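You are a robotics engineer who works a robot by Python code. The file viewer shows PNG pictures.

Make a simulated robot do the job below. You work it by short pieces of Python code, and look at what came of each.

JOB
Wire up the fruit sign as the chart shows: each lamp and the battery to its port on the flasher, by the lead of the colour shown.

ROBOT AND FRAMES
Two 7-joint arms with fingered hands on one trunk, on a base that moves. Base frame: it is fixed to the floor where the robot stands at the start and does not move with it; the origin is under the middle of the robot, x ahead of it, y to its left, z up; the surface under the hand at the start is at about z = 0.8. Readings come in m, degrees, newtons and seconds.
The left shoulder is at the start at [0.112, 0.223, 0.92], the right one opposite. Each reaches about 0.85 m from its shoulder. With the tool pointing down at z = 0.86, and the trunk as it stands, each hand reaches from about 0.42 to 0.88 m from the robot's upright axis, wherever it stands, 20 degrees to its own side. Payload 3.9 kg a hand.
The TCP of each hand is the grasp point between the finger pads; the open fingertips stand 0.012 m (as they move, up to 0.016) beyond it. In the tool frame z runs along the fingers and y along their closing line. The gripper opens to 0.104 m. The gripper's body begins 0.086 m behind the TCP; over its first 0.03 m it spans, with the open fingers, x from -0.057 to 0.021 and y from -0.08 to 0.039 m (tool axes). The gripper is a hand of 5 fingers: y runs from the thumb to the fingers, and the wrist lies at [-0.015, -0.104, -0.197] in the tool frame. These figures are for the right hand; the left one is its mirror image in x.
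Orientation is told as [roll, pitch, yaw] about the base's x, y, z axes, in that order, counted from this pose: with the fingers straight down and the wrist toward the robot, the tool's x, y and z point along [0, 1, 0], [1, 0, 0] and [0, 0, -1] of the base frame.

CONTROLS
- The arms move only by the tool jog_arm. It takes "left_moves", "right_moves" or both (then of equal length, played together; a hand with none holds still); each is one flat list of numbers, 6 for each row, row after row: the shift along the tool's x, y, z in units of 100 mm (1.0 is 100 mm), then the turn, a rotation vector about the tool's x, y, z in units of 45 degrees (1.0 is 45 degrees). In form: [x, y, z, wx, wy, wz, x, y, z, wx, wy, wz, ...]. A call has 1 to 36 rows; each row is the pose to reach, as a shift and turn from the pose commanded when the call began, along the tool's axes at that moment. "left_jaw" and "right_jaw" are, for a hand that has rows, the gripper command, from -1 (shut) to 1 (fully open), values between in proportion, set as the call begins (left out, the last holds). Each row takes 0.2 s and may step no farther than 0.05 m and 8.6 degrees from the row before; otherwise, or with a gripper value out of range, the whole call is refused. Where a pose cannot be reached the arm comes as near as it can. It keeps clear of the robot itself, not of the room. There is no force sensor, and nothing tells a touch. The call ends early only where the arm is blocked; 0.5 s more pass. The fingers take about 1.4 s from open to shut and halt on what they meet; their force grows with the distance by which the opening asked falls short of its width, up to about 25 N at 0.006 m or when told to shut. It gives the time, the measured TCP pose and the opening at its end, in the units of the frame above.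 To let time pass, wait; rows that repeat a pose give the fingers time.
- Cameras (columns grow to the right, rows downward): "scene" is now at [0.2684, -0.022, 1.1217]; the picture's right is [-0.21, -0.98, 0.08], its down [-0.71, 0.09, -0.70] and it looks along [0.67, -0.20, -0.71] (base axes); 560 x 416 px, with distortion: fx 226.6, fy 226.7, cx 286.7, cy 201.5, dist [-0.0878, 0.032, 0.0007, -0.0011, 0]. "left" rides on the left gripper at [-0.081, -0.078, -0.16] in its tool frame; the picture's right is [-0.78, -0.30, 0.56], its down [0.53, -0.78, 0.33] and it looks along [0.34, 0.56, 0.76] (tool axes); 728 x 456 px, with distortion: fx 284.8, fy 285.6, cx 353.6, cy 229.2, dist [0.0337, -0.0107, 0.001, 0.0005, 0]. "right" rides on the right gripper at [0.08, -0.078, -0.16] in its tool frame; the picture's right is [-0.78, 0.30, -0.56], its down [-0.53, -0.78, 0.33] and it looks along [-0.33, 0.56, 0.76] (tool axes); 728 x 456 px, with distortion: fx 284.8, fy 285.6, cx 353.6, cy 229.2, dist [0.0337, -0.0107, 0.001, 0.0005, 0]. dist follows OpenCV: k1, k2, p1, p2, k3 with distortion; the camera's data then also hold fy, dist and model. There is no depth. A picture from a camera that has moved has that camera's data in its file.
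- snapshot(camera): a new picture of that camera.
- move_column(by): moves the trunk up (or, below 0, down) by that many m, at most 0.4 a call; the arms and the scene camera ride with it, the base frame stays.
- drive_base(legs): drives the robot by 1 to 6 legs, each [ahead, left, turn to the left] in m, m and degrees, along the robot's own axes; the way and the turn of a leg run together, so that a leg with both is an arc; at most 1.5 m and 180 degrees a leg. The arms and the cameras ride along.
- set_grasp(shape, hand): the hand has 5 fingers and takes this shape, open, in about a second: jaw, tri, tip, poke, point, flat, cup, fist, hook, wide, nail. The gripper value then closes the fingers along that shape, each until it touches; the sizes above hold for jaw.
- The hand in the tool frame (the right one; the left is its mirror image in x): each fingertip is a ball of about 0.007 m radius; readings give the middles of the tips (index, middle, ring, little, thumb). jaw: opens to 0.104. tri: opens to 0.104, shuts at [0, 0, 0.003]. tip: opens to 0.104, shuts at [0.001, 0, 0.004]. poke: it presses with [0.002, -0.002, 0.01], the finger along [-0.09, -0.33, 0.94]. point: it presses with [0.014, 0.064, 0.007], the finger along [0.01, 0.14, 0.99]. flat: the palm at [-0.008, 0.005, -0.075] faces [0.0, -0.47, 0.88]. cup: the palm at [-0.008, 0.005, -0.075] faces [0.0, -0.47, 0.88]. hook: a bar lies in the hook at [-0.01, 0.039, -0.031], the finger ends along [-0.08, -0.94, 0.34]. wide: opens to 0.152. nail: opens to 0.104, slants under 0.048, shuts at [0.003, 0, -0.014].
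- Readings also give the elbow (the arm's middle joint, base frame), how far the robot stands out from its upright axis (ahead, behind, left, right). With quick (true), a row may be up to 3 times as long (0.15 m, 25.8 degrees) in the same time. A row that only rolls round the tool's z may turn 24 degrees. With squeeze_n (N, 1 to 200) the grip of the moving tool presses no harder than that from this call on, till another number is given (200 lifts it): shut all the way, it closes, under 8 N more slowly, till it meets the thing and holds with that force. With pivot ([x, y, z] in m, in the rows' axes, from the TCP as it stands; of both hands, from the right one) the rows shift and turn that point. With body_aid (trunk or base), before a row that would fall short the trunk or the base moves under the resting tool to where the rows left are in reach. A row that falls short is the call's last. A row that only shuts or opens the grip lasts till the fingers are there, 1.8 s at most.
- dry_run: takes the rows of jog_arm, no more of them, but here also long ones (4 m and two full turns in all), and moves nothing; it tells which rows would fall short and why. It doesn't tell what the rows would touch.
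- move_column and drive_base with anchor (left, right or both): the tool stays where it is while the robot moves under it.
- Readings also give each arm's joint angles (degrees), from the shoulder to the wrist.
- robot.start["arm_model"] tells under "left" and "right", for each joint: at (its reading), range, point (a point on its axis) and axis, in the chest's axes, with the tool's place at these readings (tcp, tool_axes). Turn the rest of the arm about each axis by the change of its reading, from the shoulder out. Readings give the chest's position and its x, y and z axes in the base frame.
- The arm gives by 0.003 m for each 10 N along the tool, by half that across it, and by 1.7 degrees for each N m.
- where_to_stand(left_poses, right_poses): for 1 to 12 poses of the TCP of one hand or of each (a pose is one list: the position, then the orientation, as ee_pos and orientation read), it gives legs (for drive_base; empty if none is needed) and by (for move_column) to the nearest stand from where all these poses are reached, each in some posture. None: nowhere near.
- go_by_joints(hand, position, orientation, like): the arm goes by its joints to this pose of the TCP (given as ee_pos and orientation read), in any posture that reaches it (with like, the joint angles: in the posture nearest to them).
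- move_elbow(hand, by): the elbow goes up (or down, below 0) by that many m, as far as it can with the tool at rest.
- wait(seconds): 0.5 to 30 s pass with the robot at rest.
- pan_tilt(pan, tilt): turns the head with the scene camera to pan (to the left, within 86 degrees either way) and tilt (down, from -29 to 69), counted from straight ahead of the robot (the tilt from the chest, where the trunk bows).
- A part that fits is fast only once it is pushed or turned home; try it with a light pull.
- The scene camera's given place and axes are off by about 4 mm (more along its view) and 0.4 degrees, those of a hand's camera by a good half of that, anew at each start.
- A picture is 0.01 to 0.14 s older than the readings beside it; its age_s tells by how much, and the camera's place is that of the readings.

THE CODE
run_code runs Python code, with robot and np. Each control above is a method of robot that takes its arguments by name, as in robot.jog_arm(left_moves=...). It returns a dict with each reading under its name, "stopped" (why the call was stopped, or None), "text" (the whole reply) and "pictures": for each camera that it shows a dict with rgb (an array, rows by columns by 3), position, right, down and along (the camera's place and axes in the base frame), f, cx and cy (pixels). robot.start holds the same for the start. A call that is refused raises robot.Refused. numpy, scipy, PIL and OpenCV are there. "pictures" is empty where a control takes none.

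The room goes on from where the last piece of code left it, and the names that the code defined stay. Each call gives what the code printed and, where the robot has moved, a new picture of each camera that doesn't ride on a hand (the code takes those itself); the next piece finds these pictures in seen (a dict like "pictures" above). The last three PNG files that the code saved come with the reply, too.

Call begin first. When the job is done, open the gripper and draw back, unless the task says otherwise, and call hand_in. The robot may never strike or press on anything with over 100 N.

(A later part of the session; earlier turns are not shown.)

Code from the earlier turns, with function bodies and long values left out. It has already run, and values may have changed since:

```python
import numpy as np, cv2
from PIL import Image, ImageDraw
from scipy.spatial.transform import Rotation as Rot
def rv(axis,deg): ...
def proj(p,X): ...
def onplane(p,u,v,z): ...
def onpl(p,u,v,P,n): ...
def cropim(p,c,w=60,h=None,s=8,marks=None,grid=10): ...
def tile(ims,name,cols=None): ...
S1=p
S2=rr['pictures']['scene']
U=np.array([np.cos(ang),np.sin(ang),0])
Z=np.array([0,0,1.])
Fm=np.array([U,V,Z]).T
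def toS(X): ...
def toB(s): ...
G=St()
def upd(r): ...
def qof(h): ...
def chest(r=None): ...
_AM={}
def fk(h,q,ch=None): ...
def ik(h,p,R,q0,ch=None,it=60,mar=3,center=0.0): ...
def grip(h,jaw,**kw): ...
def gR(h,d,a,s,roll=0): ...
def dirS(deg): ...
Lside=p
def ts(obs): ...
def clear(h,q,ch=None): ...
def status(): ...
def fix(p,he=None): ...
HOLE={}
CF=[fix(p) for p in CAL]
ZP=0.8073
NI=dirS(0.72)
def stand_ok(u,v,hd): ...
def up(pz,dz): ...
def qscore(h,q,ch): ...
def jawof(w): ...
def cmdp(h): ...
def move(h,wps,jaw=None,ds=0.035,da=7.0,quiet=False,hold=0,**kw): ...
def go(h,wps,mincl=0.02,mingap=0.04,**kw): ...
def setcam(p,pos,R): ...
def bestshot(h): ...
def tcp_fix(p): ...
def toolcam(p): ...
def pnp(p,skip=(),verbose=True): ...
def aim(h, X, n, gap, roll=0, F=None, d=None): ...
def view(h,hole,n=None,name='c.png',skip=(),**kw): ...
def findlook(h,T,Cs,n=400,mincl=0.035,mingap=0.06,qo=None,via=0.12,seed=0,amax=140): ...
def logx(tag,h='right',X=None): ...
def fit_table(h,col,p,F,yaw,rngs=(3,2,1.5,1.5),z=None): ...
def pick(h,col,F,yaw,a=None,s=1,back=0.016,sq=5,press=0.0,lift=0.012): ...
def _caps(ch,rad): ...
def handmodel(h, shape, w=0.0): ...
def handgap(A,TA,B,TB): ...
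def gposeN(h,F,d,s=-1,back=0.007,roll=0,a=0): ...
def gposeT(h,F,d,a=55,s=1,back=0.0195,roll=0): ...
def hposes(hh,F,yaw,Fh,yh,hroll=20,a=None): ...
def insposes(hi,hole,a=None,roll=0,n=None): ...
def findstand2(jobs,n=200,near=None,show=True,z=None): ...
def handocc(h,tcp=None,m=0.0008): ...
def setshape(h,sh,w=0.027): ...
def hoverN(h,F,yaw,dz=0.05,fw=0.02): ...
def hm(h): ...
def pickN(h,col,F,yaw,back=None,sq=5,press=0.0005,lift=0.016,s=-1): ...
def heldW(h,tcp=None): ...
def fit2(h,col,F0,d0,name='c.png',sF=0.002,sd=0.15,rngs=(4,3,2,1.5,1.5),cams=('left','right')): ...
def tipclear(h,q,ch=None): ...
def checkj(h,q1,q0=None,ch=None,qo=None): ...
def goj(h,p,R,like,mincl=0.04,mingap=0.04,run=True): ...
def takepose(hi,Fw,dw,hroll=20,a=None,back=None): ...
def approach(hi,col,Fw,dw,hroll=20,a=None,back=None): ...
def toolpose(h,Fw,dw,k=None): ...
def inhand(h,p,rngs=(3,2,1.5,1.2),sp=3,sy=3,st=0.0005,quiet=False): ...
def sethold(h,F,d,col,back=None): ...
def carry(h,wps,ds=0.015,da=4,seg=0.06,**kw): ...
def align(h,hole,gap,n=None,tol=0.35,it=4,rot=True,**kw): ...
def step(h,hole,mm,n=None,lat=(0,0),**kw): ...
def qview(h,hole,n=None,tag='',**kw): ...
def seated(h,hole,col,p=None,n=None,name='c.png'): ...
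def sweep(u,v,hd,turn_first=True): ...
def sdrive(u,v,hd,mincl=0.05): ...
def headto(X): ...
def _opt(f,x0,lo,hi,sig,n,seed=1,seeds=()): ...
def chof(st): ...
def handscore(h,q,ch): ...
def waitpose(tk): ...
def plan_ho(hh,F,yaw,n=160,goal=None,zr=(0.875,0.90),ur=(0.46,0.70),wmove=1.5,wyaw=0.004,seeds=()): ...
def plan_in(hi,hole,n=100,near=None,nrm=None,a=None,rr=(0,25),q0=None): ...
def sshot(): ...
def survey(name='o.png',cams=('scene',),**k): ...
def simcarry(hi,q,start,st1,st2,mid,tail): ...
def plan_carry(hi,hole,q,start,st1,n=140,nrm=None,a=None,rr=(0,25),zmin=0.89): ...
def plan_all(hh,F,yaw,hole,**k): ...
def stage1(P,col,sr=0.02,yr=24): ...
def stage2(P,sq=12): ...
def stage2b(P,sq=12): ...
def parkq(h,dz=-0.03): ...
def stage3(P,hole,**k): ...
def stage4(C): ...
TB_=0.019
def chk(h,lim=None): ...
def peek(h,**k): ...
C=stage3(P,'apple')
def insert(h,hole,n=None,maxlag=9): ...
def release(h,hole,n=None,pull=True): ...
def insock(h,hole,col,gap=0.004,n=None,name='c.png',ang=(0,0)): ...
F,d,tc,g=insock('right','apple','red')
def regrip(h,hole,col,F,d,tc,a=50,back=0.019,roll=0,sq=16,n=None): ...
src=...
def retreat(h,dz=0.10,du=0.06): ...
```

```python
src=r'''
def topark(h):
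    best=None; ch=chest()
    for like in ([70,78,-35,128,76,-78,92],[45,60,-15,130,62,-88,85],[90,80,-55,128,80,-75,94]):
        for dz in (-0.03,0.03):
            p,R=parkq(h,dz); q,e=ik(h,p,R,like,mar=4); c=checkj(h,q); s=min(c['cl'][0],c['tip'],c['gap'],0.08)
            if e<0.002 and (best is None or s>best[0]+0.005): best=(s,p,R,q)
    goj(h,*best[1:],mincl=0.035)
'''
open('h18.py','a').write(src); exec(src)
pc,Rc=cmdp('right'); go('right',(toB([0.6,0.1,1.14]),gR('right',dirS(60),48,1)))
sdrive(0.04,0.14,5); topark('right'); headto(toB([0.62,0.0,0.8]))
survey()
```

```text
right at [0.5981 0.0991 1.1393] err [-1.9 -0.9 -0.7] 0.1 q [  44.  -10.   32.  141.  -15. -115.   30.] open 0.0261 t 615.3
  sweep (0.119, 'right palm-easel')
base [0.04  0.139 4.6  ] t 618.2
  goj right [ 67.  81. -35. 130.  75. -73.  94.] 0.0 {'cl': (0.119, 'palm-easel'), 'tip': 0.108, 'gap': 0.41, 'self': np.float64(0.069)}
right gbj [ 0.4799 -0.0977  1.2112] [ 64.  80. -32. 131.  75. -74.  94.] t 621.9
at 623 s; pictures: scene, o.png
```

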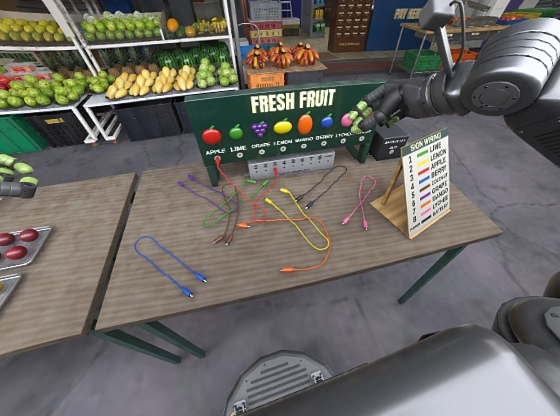

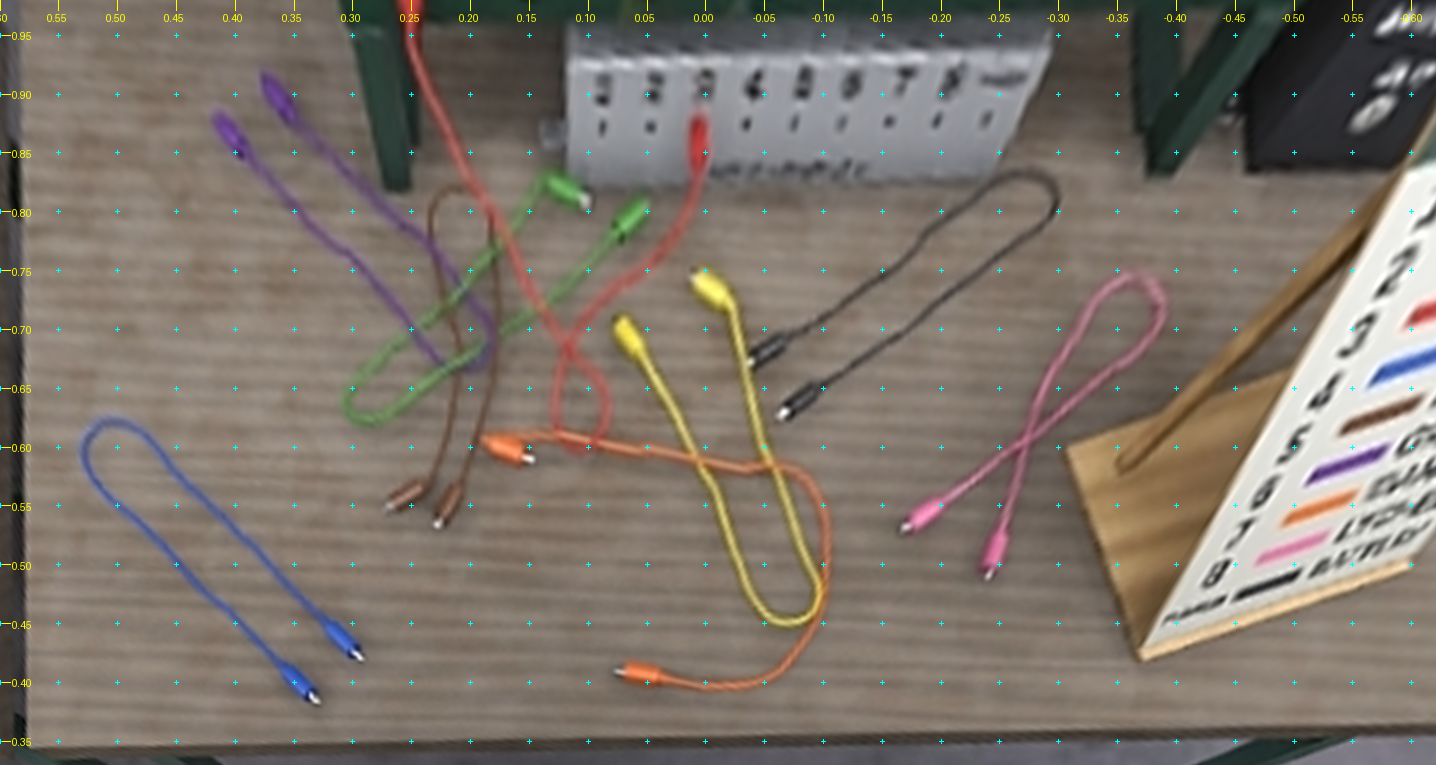

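```python
go('right',(toB([0.5,-0.05,1.2]),gR('right',dirS(75),15,1)))
E1=bestshot('right'); E2=sshot(); E3=CF[11]; E4=CF[4]
def overlay(p,segs,c,w=260,s=3):
    uv=proj(p,toB(c)); x0=int(round(uv[0]-w/2)); y0=int(round(uv[1]-w/2)); im=cropim(p,uv,w,s=s,grid=20); dr=ImageDraw.Draw(im)
    for a,b in segs:
        m=proj(p,toB(np.linspace(a,b,12))); dr.line([((x-x0+.5)*s,(y-y0+.5)*s) for x,y in m],fill=(0,255,255))
    return im
EM=dict(FL=[0.425,-0.372,0.805],FR=[0.505,-0.60,0.805],TL=[0.542,-0.325,1.09],TR=[0.622,-0.555,1.09],BL=[0.60,-0.307,0.805],BR=[0.68,-0.54,0.805],f1=[0.585,-0.352,0.805],f2=[0.645,-0.52,0.805],t1=[0.54,-0.37,1.05],t2=[0.6,-0.535,1.05])
def esegs(): return [(EM[a],EM[b]) for a,b in [('FL','FR'),('FL','TL'),('TL','TR'),('TR','FR'),('FL','BL'),('BL','BR'),('BR','FR'),('f1','t1'),('f2','t2')]]
tile([overlay(p,esegs(),[0.56,-0.43,0.93],*k) for p,k in ((E1,(240,3)),(E2,(120,6)),(E3,(360,2)),(E4,(180,4)))],'c.png',cols=2)
```

```text
right at [ 0.5013 -0.0494  1.1991] err [ 1.3  0.6 -0.9] 0.3 q [  83.   54.  -47.  120.   68. -105.   78.] open 0.0261 t 624.8
at 625 s; pictures: scene, c.png
```

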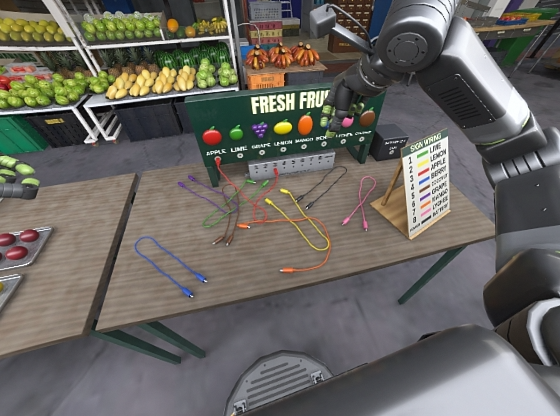

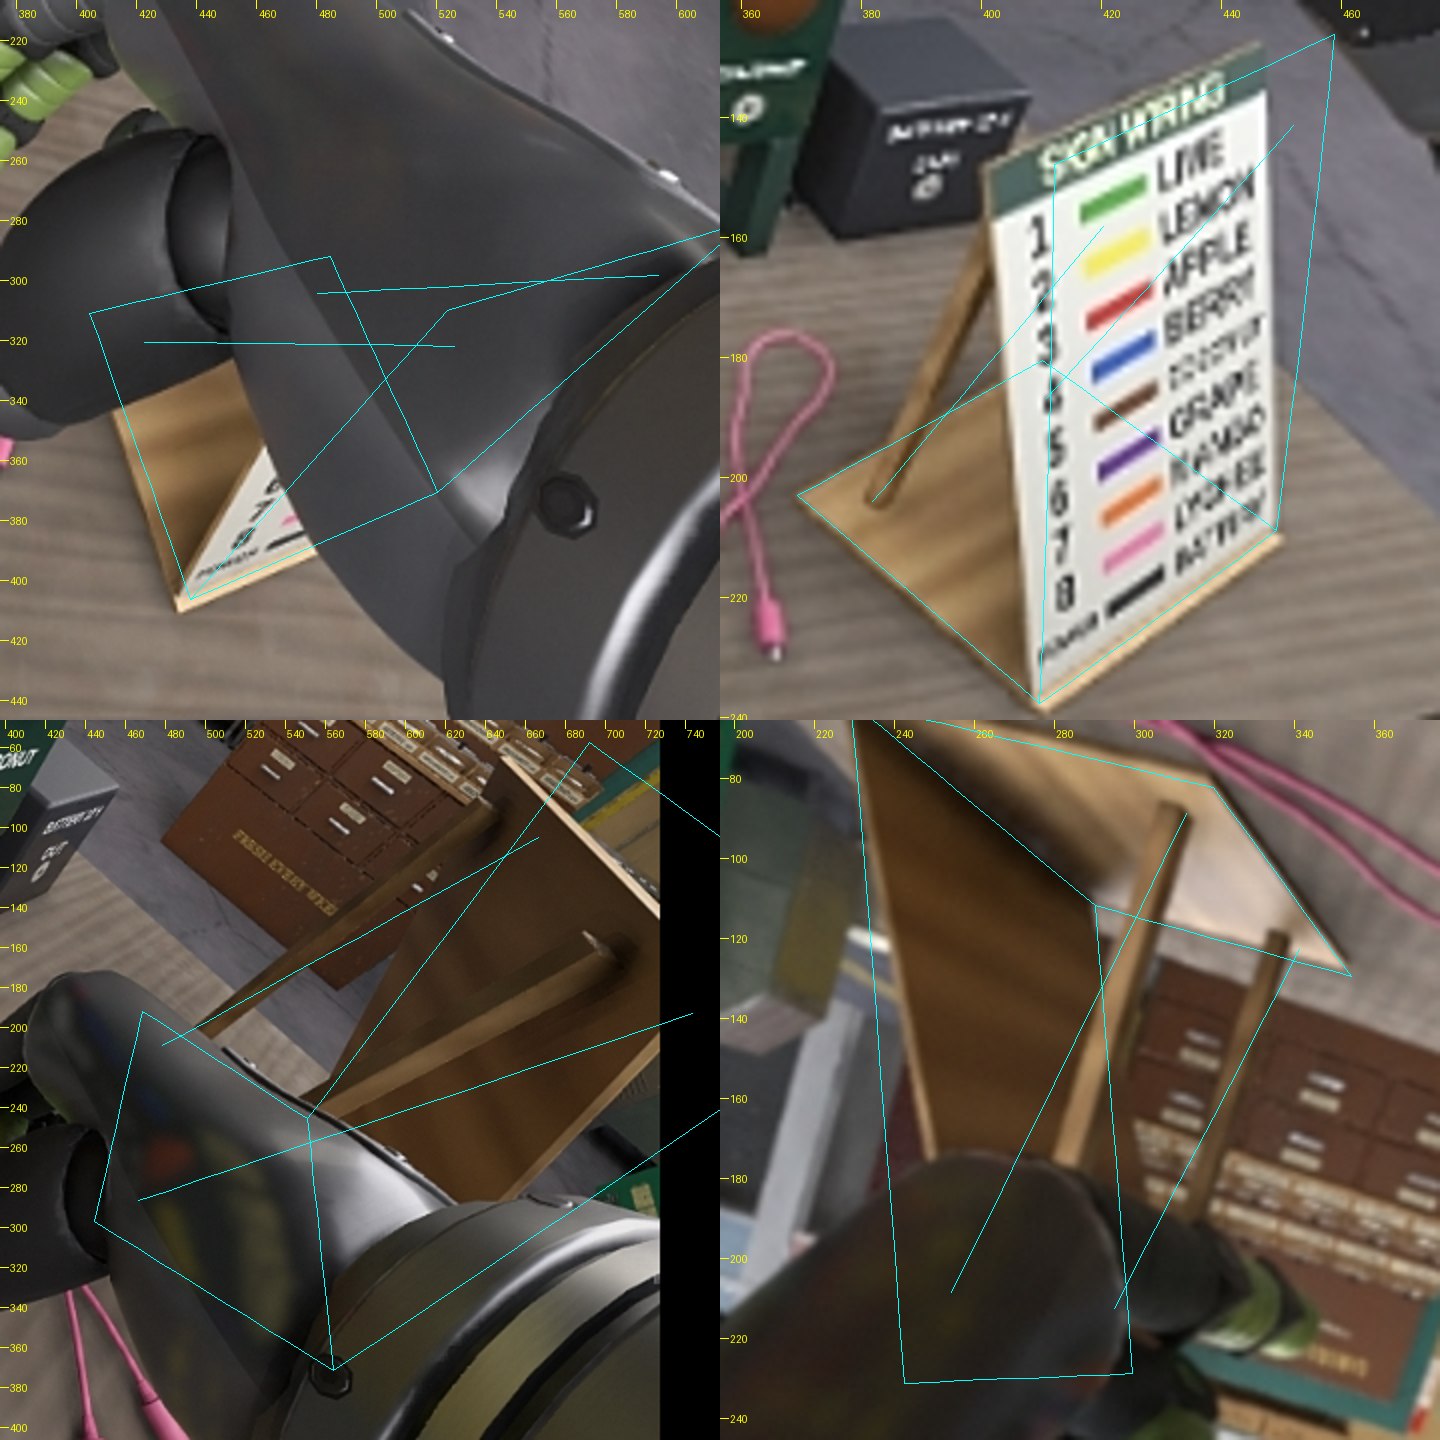

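```python
def fx(p,c):
    q=dict(p); q['hand']=c; return fix(q)
S2f=fx(S2,'scene'); Ptf=fx(P_tri,'right'); S1f=fx(S1,'scene'); Lsf=fx(Lside,'left')
print('TL',ts([(E2,400.5,148),(S2f,1037/2.5,450/2.5),(Ptf,362,365),(S1f,748/2.5,417/2.5)]))
print('TR',ts([(E2,445.5,128),(S2f,1198/2.5,421/2.5),(Ptf,466,419),(E3,647,63)]))
print('t1',toS(onpl(E3,700,167,toB([0.55,-0.34,1.0]),dirS(20+90))),'t2',toS(onpl(E3,637,95,toB([0.61,-0.505,1.0]),dirS(20+90))))
print('f1',toS(onplane(E4,310,88,0.805)),'f2',toS(onplane(E4,336,119,0.805)),toS(onplane(E2,382,204,0.805)))
```

```text
TL (array([ 0.562, -0.307,  1.076]), [[0.3, 0.8], [-1.6, 2.0], [2.3, 0.4], [0.2, -2.4]])
TR (array([ 0.65 , -0.544,  1.069]), [[1.5, 0.1], [-1.3, 0.6], [0.2, -1.5], [1.1, -1.0]])
t1 [ 0.5848 -0.3273  1.052 ] t2 [ 0.6329 -0.4967  1.0458]
f1 [ 0.5791 -0.3534  0.805 ] f2 [ 0.6309 -0.5026  0.805 ] [ 0.5854 -0.3525  0.805 ]
at 625 s; pictures: none, as the robot has not moved
```

```python
src=r'''
from scipy.spatial import cKDTree
def _mk():
    FL,FR,TL,TR=map(np.array,([0.418,-0.365,0.805],[0.504,-0.602,0.805],[0.562,-0.307,1.076],[0.648,-0.543,1.074])); BL,BR=np.array([0.60,-0.305,0.80]),np.array([0.685,-0.54,0.80]); pts=[]
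    for a in np.linspace(0,1,26):
        for b in np.linspace(0,1,32):
            f=FL*(1-a)+FR*a; pts.append(f*(1-b)+(TL*(1-a)+TR*a)*b); pts.append((f*(1-b)+(BL*(1-a)+BR*a)*b)*[1,1,0]+[0,0,0.798])
    for f,t in (([0.582,-0.353,0.805],[0.573,-0.355,1.05]),([0.634,-0.503,0.805],[0.625,-0.503,1.05])): pts+=list(np.linspace(f,t,30))
    return cKDTree(np.array(pts))
EAS=_mk()
'''
open('h18.py','a').write(src); exec(src)
def batt_search(hi,a,n=500,seed=0):
    sg=1 if hi=='right' else -1; rs=np.random.RandomState(seed); rng=_AM[hi][5]; res=[]
    def ev(x,q0):
        if not stand_ok(*x[:3]): return
        ch=chof(x[:3]); P=[gposeT(hi,HOLE['batt']-NI*g,NI,a,1,TB_,sg*x[3]) for g in (0,0.03)]
        q,e=ik(hi,*P[0],q0,ch,it=30,mar=0)
        if e>1e-3: return
        q2,e=ik(hi,*P[1],q,ch,it=15,mar=0)
        if e>1e-3: return
        s=min(min(qscore(hi,k,ch),handscore(hi,k,ch)+0.3) for k in (q,q2)); res.append((s,x,q,q2))
    for k in range(n):
        ev(np.array([rs.uniform(0.05,0.26),rs.uniform(-0.35,0.25),rs.uniform(-50,50),rs.uniform(60,120) if hi=='left' else rs.uniform(-30,20)]),rng[:,0]+(rng[:,1]-rng[:,0])*(0.15+0.7*rs.rand(7)))
    if not res: print('none'); return []
    res.sort(key=lambda r:-r[0]); tops=res[:5]; out=[]
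    for t in tops:
        res=[t]
        for k in range(120):
            b=max(res,key=lambda r:r[0]); ev(b[1]+rs.randn(4)*[0.015,0.025,4,5],b[2]+rs.randn(7)*6)
        b=max(res,key=lambda r:r[0]); out.append(b); ch=chof(b[1][:3]); print(hi,a,round(b[0],2),b[1].round(2),b[2].round(0),clear(hi,b[3],ch),'elbow',toS(fk(hi,b[2],ch)[2][3]).round(2))
    return out
BL_=batt_search('left',50); BR_=batt_search('right',50)
```

```text
left 50 -0.36 [  0.15  -0.33 -46.27  99.66] [  64.   55. -105.   92.  164.   41.  121.] (-0.013, 'wrist-easel') elbow [ 0.64 -0.14  1.12]
left 50 -0.26 [  0.14  -0.22 -53.94  70.99] [  71.   45. -100.   83.   28.  -58. -105.] (-0.008, 'wrist-easel') elbow [ 0.65 -0.17  1.13]
left 50 -0.23 [  0.15  -0.33 -48.98  73.91] [  82.   53. -120.   97. -160.   52.   90.] (-0.004, 'fore-easel') elbow [ 0.66 -0.19  1.17]
left 50 -0.38 [  0.19  -0.27 -24.07 100.74] [ 63.  19. -97.  72.  -6. -35. -81.] (-0.014, 'wrist-easel') elbow [ 0.59 -0.11  1.06]
left 50 -0.3 [  0.14  -0.27 -63.45  95.69] [  58.   69. -100.   97.  -11.  -47.  -59.] (-0.009, 'wrist-easel') elbow [ 0.67 -0.16  1.14]
right 50 -0.4 [  0.22   0.04  15.5  -18.67] [ 74.   6. 126.  83.  38. -36. -76.] (-0.014, 'wrist-easel') elbow [ 0.6  -0.13  1.11]
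right 50 -0.48 [  0.24   0.14   4.94 -21.53] [ 46.   4.  82.  66.  27. -16. -25.] (-0.019, 'fore-easel') elbow [ 0.51 -0.11  0.99]
right 50 -0.36 [  0.14   0.02  52.89 -17.12] [ 47.  39. 137.  78.  26. -34. -45.] (-0.013, 'wrist-easel') elbow [ 0.6  -0.1   1.04]
right 50 -0.55 [  0.18   0.04  11.96 -27.51] [ 38.  -2.  72.  71. -26.  -4.  36.] (-0.023, 'fore-easel') elbow [ 0.45 -0.14  0.96]
right 50 -0.56 [  0.2    0.12  -6.   -28.61] [  54.   -0.   78.   44.  121.  -11. -132.] (-0.023, 'fore-easel') elbow [ 0.46 -0.15  1.02]
at 625 s; pictures: none, as the robot has not moved
```

```python
def batt_search(hi,a,s,rr,n=300,seed=0,ntop=3):
    rs=np.random.RandomState(seed); rng=_AM[hi][5]; res=[]
    def ev(x,q0):
        if not stand_ok(*x[:3]) or abs(x[2])>50: return
        ch=chof(x[:3]); P=[gposeT(hi,HOLE['batt']-NI*g,NI,a,s,TB_,x[3]) for g in (0,0.02)]
        q,e=ik(hi,*P[0],q0,ch,it=30,mar=0)
        if e>1e-3: return
        q2,e=ik(hi,*P[1],q,ch,it=15,mar=0)
        if e>1e-3: return
        s_=min(min(qscore(hi,k,ch),handscore(hi,k,ch)+0.3) for k in (q,q2)); res.append((s_,x,q,q2))
    for k in range(n):
        ev(np.array([rs.uniform(0.05,0.26),rs.uniform(-0.35,0.25),rs.uniform(-50,50),rs.uniform(*rr)]),rng[:,0]+(rng[:,1]-rng[:,0])*(0.15+0.7*rs.rand(7)))
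    if not res: print('none'); return []
    res.sort(key=lambda r:-r[0]); tops=res[:ntop]; out=[]
    for t in tops:
        res=[t]
        for k in range(120):
            b=max(res,key=lambda r:r[0]); ev(b[1]+rs.randn(4)*[0.015,0.025,4,5],b[2]+rs.randn(7)*6)
        b=max(res,key=lambda r:r[0]); out.append(b); ch=chof(b[1][:3]); print(hi,a,s,round(b[0],2),b[1].round(2),b[2].round(0),clear(hi,b[2],ch),clear(hi,b[3],ch),'elbow',toS(fk(hi,b[2],ch)[2][3]).round(2))
    return out
B1=batt_search('left',40,-1,(-40,20)); B2=batt_search('left',35,1,(-120,-50)); B3=batt_search('right',35,1,(-30,30))
```

```text
left 40 -1 0.62 [  0.15  -0.17 -46.85 -36.49] [ 37.  30. -44.  66. -61. -10.  75.] (0.035, 'cam-easel') (0.024, 'cam-easel') elbow [ 0.56 -0.06  0.99]
left 40 -1 0.59 [  0.16  -0.36 -39.26 -43.98] [  30.   50.  -56.   81. -107.  -24.  137.] (0.02, 'cam-easel') (0.02, 'cam-easel') elbow [ 0.56 -0.08  1.03]
left 40 -1 0.52 [  0.19  -0.29 -26.69 -45.31] [ 37.  23. -52.  67.  42.  13. -28.] (0.018, 'cam-easel') (0.018, 'cam-easel') elbow [ 0.52 -0.08  0.97]
left 35 1 0.39 [  0.21  -0.3  -15.84 -98.47] [  69.   18. -108.   70.  -13.  -16.  -78.] (0.027, 'cam-sign') (0.026, 'wrist-easel') elbow [ 0.6  -0.1   1.09]
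left 35 1 0.44 [  0.15  -0.17 -44.73 -94.73] [  77.   31. -119.   67.   -6.  -24.  -63.] (0.027, 'cam-sign') (0.026, 'wrist-easel') elbow [ 0.64 -0.12  1.13]
left 35 1 0.38 [  0.11  -0.29 -48.81 -98.88] [ 53.  57. -87.  80. 154.  16. 114.] (0.027, 'cam-sign') (0.026, 'wrist-easel') elbow [ 0.6 -0.1  1.1]
right 35 1 0.4 [  0.15   0.06  49.29 -36.88] [ 32.  26. 117.  71.  28.  -4. -38.] (0.025, 'cam-sign') (0.027, 'wrist-easel') elbow [ 0.54 -0.07  0.97]
right 35 1 0.43 [  0.18   0.13  30.81 -49.89] [ 39.  21. 105.  57. -42.  20.  22.] (0.026, 'wrist-table') (0.026, 'wrist-table') elbow [ 0.53 -0.08  0.98]
right 35 1 0.12 [  0.17   0.16  32.11 -10.47] [ 59.  40. 119.  59. 156.  23. 167.] (0.005, 'cam-sign') (0.017, 'fore-easel') elbow [ 0.59 -0.11  1.08]
at 625 s; pictures: none, as the robot has not moved
```

```python
topark('right')
P=plan_all('left',toB([0.630,-0.068,ZP]),122,'p9')
```

```text
goj right [ 67.  81. -35. 130.  76. -73.  94.] 0.0 {'cl': (0.21, 'palm-easel'), 'tip': 0.222, 'gap': 0.386, 'self': np.float64(0.22)}
right gbj [ 0.4802 -0.0973  1.2168] [ 67.  81. -35. 130.  76. -73.  94.] t 626.4
handover stand [  0.041   0.076 -22.724] at [ 0.618 -0.03   0.888] yaw 90 hroll 25 score 0.88
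     left [ 70.   6. -83.  57.  33. -93. 108.] (0.109, 'palm-table')
     left [ 66.   3. -84.  49.  31. -86. 108.] (0.059, 'palm-table')
     left [ 69.   5. -83.  56.  32. -91. 108.] (0.099, 'palm-table')
     left [ 72.  21. -74.  66.  57. -84.  66.] (0.13, 'palm-table')
     right [ 56.  26. -74.  71. -16.  16. 111.] (0.041, 'wrist-easel')
     right [ 53.  14. -71.  59. -17.  18. 105.] (0.076, 'wrist-easel')
carry: stand [0.083 0.085 0.35 ] roll 0 mid [ 0.642 -0.086  0.9  ] 23 score 0.87
     right [ 38.   0. -50.  82. -20. -64. 120.] (0.124, 'palm-table')
     right [ 20.  25. -37. 111. -22. -78. 126.] (0.124, 'palm-table')
     right [ 33.  18. -30.  78. -27. -74. 137.] (0.089, 'palm-table')
     right [ 48.  10. -32.  47. -30. -60. 143.] (0.054, 'cam-sign')
at 626 s; pictures: scene
```

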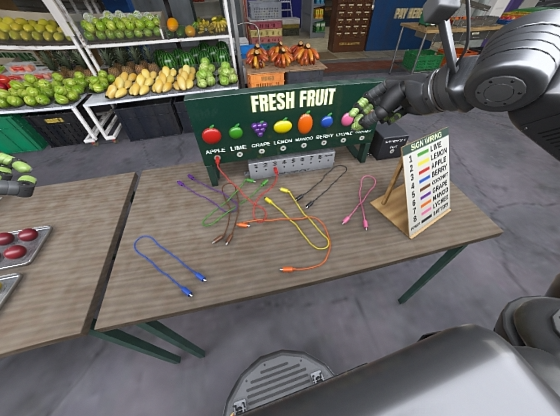

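```python
P['Fh']=toB([0.612,-0.008,0.89]); P['yh']=85
stage1(P,'black',sr=0.012,yr=16)
```

```text
sweep (0.203, 'right tip')
base [  0.04    0.078 -22.2  ] t 629.4
  goj left [ 73.   9. -81.  65.  36. -99. 106.] 0.0001 {'cl': (0.11, 'cam-easel'), 'tip': 0.074, 'gap': 0.246, 'self': np.float64(0.152)}
left gbj [ 0.6235 -0.0542  0.9081] [  71.   10.  -78.   66.   34. -100.  105.] t 633.9
left at [ 0.6188 -0.0519  0.85  ] err [-2.9  1.8  1.2] 0.1 q [ 67.   9. -82.  62.  32. -94. 108.] open 0.0275 t 635.6
black coarse 0.48 F [ 0.6304 -0.0671  0.8073] yaw 124.7 n 56 res 0.11
at 636 s; pictures: scene, c.png
```

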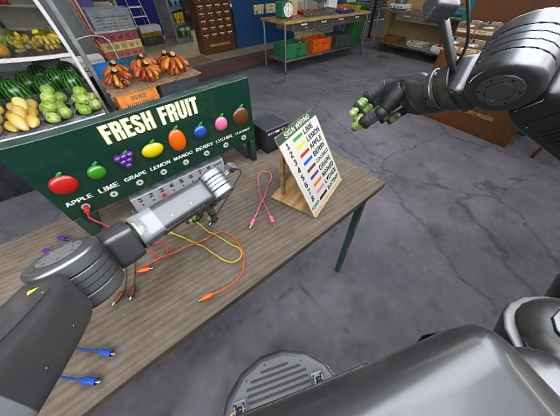

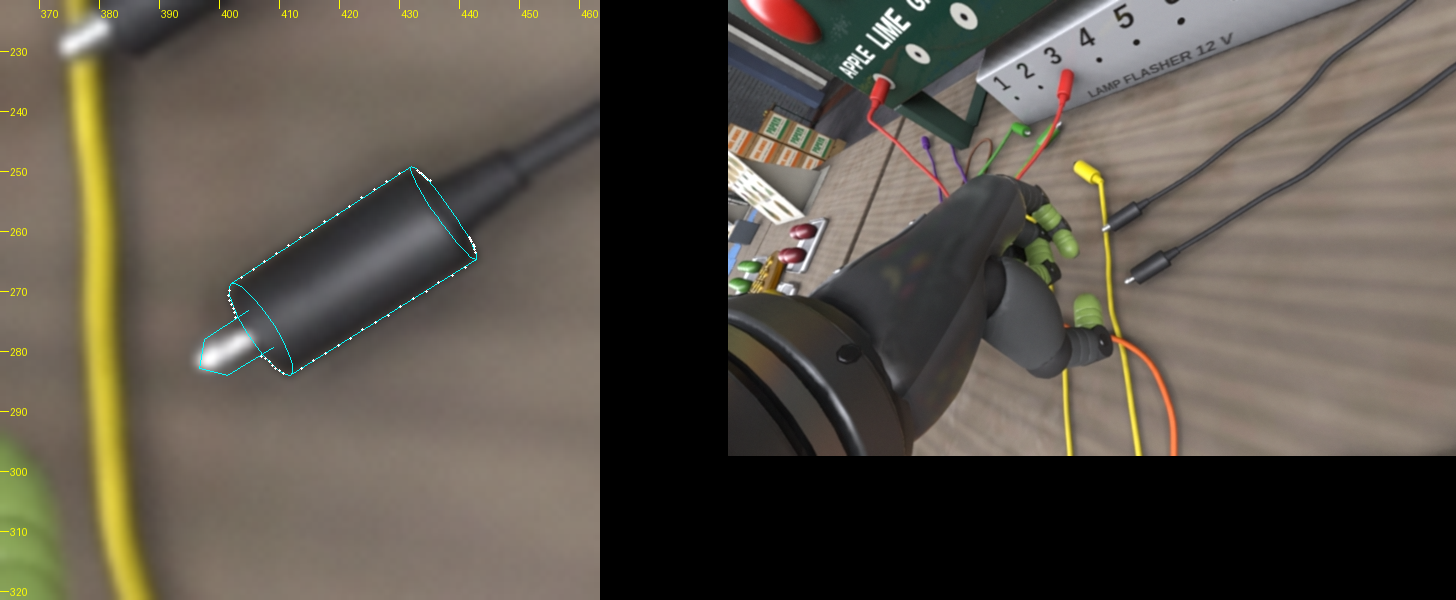

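```python
grip('left',jawof(0.023)); stage2(P,sq=14)
```

```text
wait gaps -39.9
  near: F [ 0.6303 -0.0664  0.8073] 124.4 res 0.09 n 56 off [ 3.8 -2.3 -0.1]
  closed: heights -0.6 -0.4 open 0.0088 back 7.6 res 0.06 n 36
  inhand dx [-0.  -0.1  0.1] rot [0.3 0.9] n 39 res 0.07 open 0.0085
left at [ 0.6067 -0.011   0.8795] err [0.2 0.1 2. ] 0.1 q [ 69.  23. -74.  68.  58. -83.  60.] open 0.0087 t 647.1
  inhand dx [-0.4 -0.2  0.2] rot [-1.7 -1.1] n 43 res 0.04 open 0.0087
  goj right [ 57.  29. -77.  83. -15.   1. 115.] 0.0001 {'cl': (-0.004, 'palm-easel'), 'tip': 0.013, 'gap': 0.015, 'self': np.float64(0.169)}
Traceback (most recent call last):
  File "code93", line 1, in <module>
    grip('left',jawof(0.023)); stage2(P,sq=14)
                               ~~~~~~^^^^^^^^^
Exception: unsafe joint move
at 647 s; pictures: scene, pick.png
```

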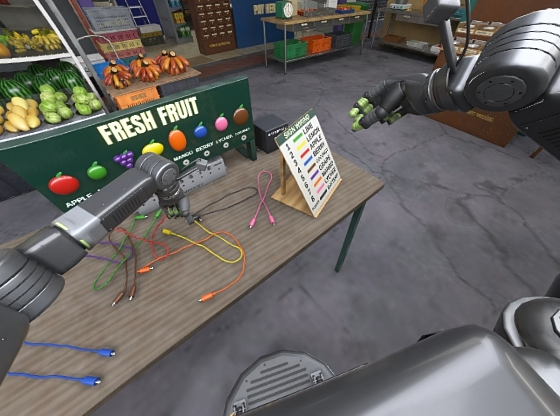

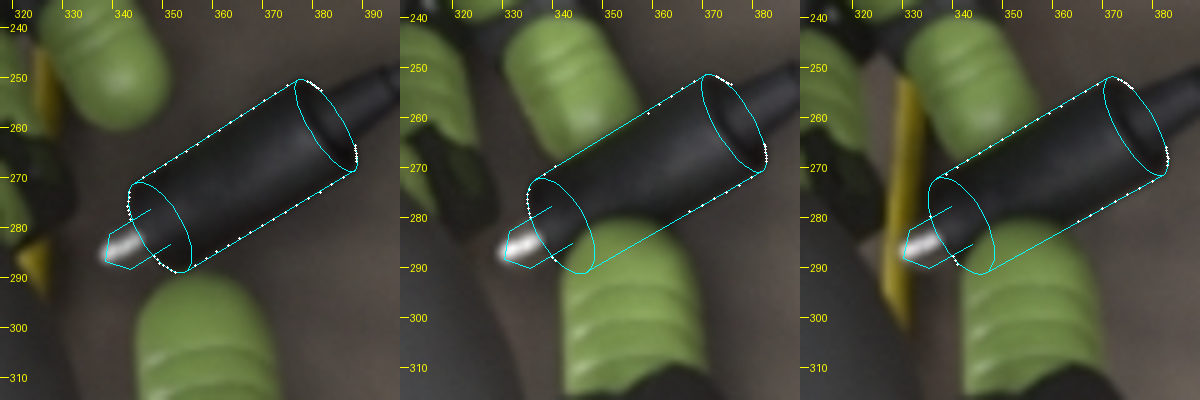

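```python
src=r'''
_goj=goj
def goj(h,p,R,like,mincl=0.04,mingap=0.04,run=True):
    q1,e=ik(h,p,R,like,mar=4)
    if e>0.002: raise Exception('goj: out of reach %s'%q1.round(0))
    ok=lambda c:min(c['cl'][0]-mincl,c['tip']-mincl+0.01,c['gap']-mingap,c['self']-0.0)
    c=checkj(h,q1)
    if ok(c)>=0.004: return _goj(h,p,R,like,mincl,mingap,run)
    rs=np.random.RandomState(0); q0=qof(h); best=(ok(c)+0.003,None); rng=_AM[h][5]
    for k in range(150):
        t=rs.uniform(0.3,0.75); qv=np.clip(q0+(q1-q0)*t+rs.randn(7)*[15,15,15,10,15,20,20],rng[:,0]+8,rng[:,1]-8)
        pv,Rv,_,_=fk(h,qv)
        if pv[2]<max(p[2],0.95) or clear(h,qv)[0]<0.06: continue
        s=min(ok(checkj(h,qv)),ok(checkj(h,q1,qv)),0.03)-1e-5*np.abs(qv-q0-(q1-q0)*t).sum()
        if s>best[0]: best=(s,qv)
        if s>0.025: break
    if best[1] is not None and best[0]>0:
        pv,Rv,_,_=fk(h,best[1]); print('  via',toS(pv).round(2))
        if run: _goj(h,pv,Rv,best[1],mincl,mingap)
        else: return q1
    return _goj(h,p,R,like,mincl,mingap,run)
def bring(P):
    hh,hi=P['hh'],P['hi']; HP,IP=hposes(hh,P['F'],P['yaw'],P['Fh'],P['yh'],P['hroll']); wt=waitpose(IP[1]); w2=up(wt,0.04)
    if handgap(hm(hh),cmdp(hh),hm(hi),w2)[0]<25: w2=(wt[0]-wt[1][:,2]*0.03+Z*0.02,wt[1])
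    print('  bring gap',handgap(hm(hh),cmdp(hh),hm(hi),w2)[0])
    goj(hi,*w2,P['Q2'][0],mingap=-0.01,mincl=0.03); go(hi,wt,mingap=-0.05,quiet=True)
'''
open('h18.py','a').write(src); exec(src)
bring(P); peek('left',sp=5); stage2b(P,14)
```

```text
bring gap 31.8
  via [ 0.37 -0.    0.98]
  goj right [ 46.  45. -75. 123.  43. -23. 109.] 0.0 {'cl': (0.131, 'palm-easel'), 'tip': 0.131, 'gap': 0.127, 'self': np.float64(0.158)}
right gbj [ 0.3732 -0.0019  0.9832] [ 45.  45. -74. 124.  42. -24. 109.] t 649.8
  goj right [ 56.  32. -75.  85. -15.   3. 114.] 0.0001 {'cl': (0.086, 'flange-easel'), 'tip': 0.134, 'gap': 0.046, 'self': np.float64(0.155)}
right gbj [ 0.5671 -0.1002  0.9678] [ 57.  33. -77.  86.   1.   2.  99.] t 651.8
  inhand dx [-0.  -0.4  0.2] rot [-0.9  1.2] n 45 res 0.04 open 0.0086
  fit2 F [ 0.6112 -0.0045  0.891 ] dF [-0.4  0.6 -1.1] yaw 83.1 pitch 2.5 n [36, 18] res 0.06 shifts [ 0.4  0.4  0.2 -0.7]
  gap 14.7
  fit2 F [ 0.6116 -0.0045  0.8911] dF [ 0.4 -0.1  0.1] yaw 82.5 pitch 1.7 n [23, 11] res 0.05 shifts [ 0.1 -0.  -0.1 -0. ]
  gap 3.2
  fit2 F [ 0.6114 -0.0042  0.8906] dF [-0.1  0.3 -0.5] yaw 83.6 pitch 2.7 n [19, 25] res 0.12 shifts [ 0.3 -0.  -0.2 -0.2]
  take err (tool) [-1.1 -1.1 -0.4]
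  fit2 F [ 0.6114 -0.004   0.8903] dF [-0.   0.2 -0.2] yaw 83.1 pitch 2.5 n [22, 25] res 0.07 shifts [ 0.2  0.1  0.  -0.3]
  take err (tool) [ 0.6  0.6 -0.3]
  taken: open 0.0084
  fit2 F [ 0.6126 -0.0059  0.8891] dF [ 1.2 -1.9 -1.2] yaw 80.6 pitch -12.8 n [26, 24] res 0.16 shifts [ 0.4  0.4  0.  -0.6]
  in tool F [11.6 -0.3 18.4] a 61.4 yaw -6.2 tips(back,dist) [(np.float64(14.2), np.float64(11.8)), (np.float64(24.2), np.float64(12.2)), (np.float64(19.2), np.float64(12.8))] open 0.0065
  fit2 F [ 0.6141 -0.0059  0.8883] dF [ 1.6 -0.  -0.8] yaw 78.9 pitch -18.9 n [25, 24] res 0.09 shifts [ 0.4  0.2 -0.1 -0.4]
  in tool F [10.6  0.1 19.1] a 67.3 yaw -8.2 tips(back,dist) [(np.float64(15.5), np.float64(11.9)), (np.float64(24.4), np.float64(12.9)), (np.float64(19.1), np.float64(11.8))] open 0.0066
  inhand dx [-0.5  0.2 -0.3] rot [-0.  -1.6] n 39 res 0.1 open 0.0066
at 666 s; pictures: scene, c.png
```

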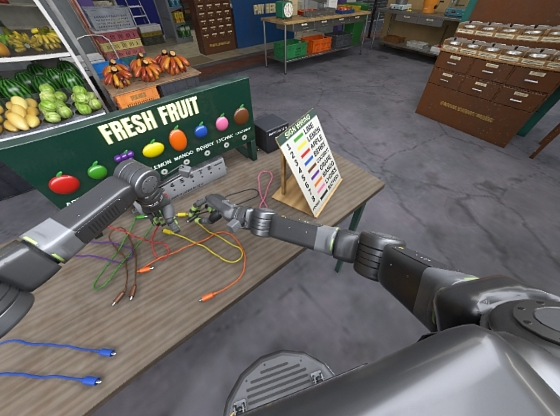

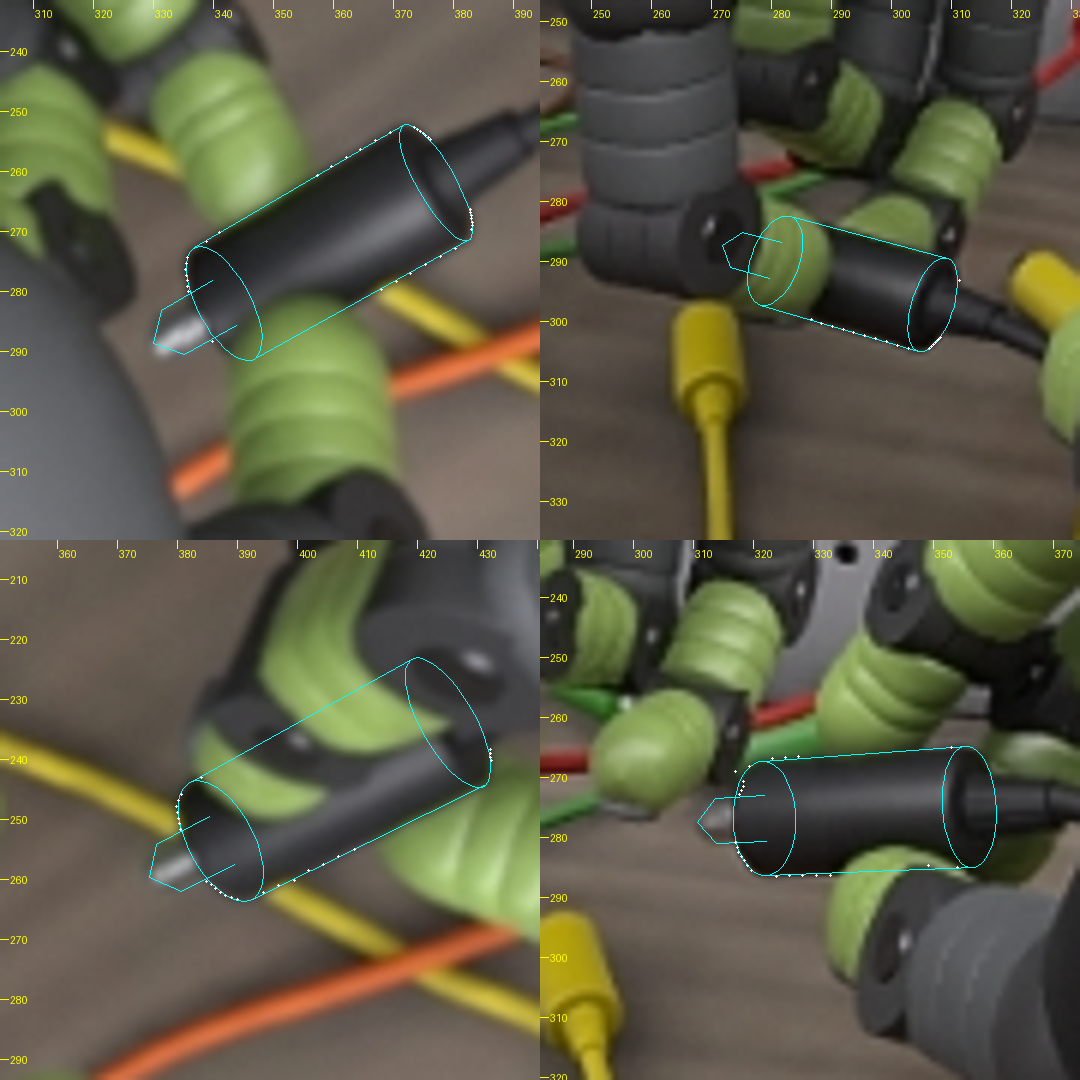

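```python
import os,glob
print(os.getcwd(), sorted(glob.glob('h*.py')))
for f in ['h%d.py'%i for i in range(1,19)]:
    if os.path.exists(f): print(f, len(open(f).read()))
status()
print({k:(v if not hasattr(v,'shape') else np.round(v,3).tolist()) for k,v in P.items()})
```

```text
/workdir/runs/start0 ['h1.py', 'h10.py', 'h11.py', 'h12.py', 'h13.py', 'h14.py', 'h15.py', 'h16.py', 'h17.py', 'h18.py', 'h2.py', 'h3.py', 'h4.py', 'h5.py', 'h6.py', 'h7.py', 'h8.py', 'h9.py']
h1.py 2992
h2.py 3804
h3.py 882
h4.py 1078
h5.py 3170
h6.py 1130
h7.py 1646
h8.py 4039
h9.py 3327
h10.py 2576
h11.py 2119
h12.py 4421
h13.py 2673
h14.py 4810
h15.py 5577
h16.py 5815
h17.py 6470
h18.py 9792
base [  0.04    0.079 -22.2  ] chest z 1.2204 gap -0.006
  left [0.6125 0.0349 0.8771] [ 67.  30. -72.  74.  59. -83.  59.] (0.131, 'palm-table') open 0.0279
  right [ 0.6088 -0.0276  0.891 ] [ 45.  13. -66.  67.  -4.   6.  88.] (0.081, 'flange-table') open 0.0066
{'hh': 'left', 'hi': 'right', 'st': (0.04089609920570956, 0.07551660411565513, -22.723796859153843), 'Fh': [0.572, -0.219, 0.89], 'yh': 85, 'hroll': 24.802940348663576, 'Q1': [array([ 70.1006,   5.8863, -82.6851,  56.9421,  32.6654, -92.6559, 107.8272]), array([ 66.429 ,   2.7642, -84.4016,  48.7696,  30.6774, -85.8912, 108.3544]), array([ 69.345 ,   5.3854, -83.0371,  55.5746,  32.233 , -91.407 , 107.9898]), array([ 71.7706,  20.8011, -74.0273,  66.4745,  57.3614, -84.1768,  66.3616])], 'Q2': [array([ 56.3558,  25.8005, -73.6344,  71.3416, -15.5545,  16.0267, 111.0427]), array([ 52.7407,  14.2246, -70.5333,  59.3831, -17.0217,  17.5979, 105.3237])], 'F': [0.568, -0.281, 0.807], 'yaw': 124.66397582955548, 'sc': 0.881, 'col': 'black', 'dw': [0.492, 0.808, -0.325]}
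at 666 s; pictures: none, as the robot has not moved
```

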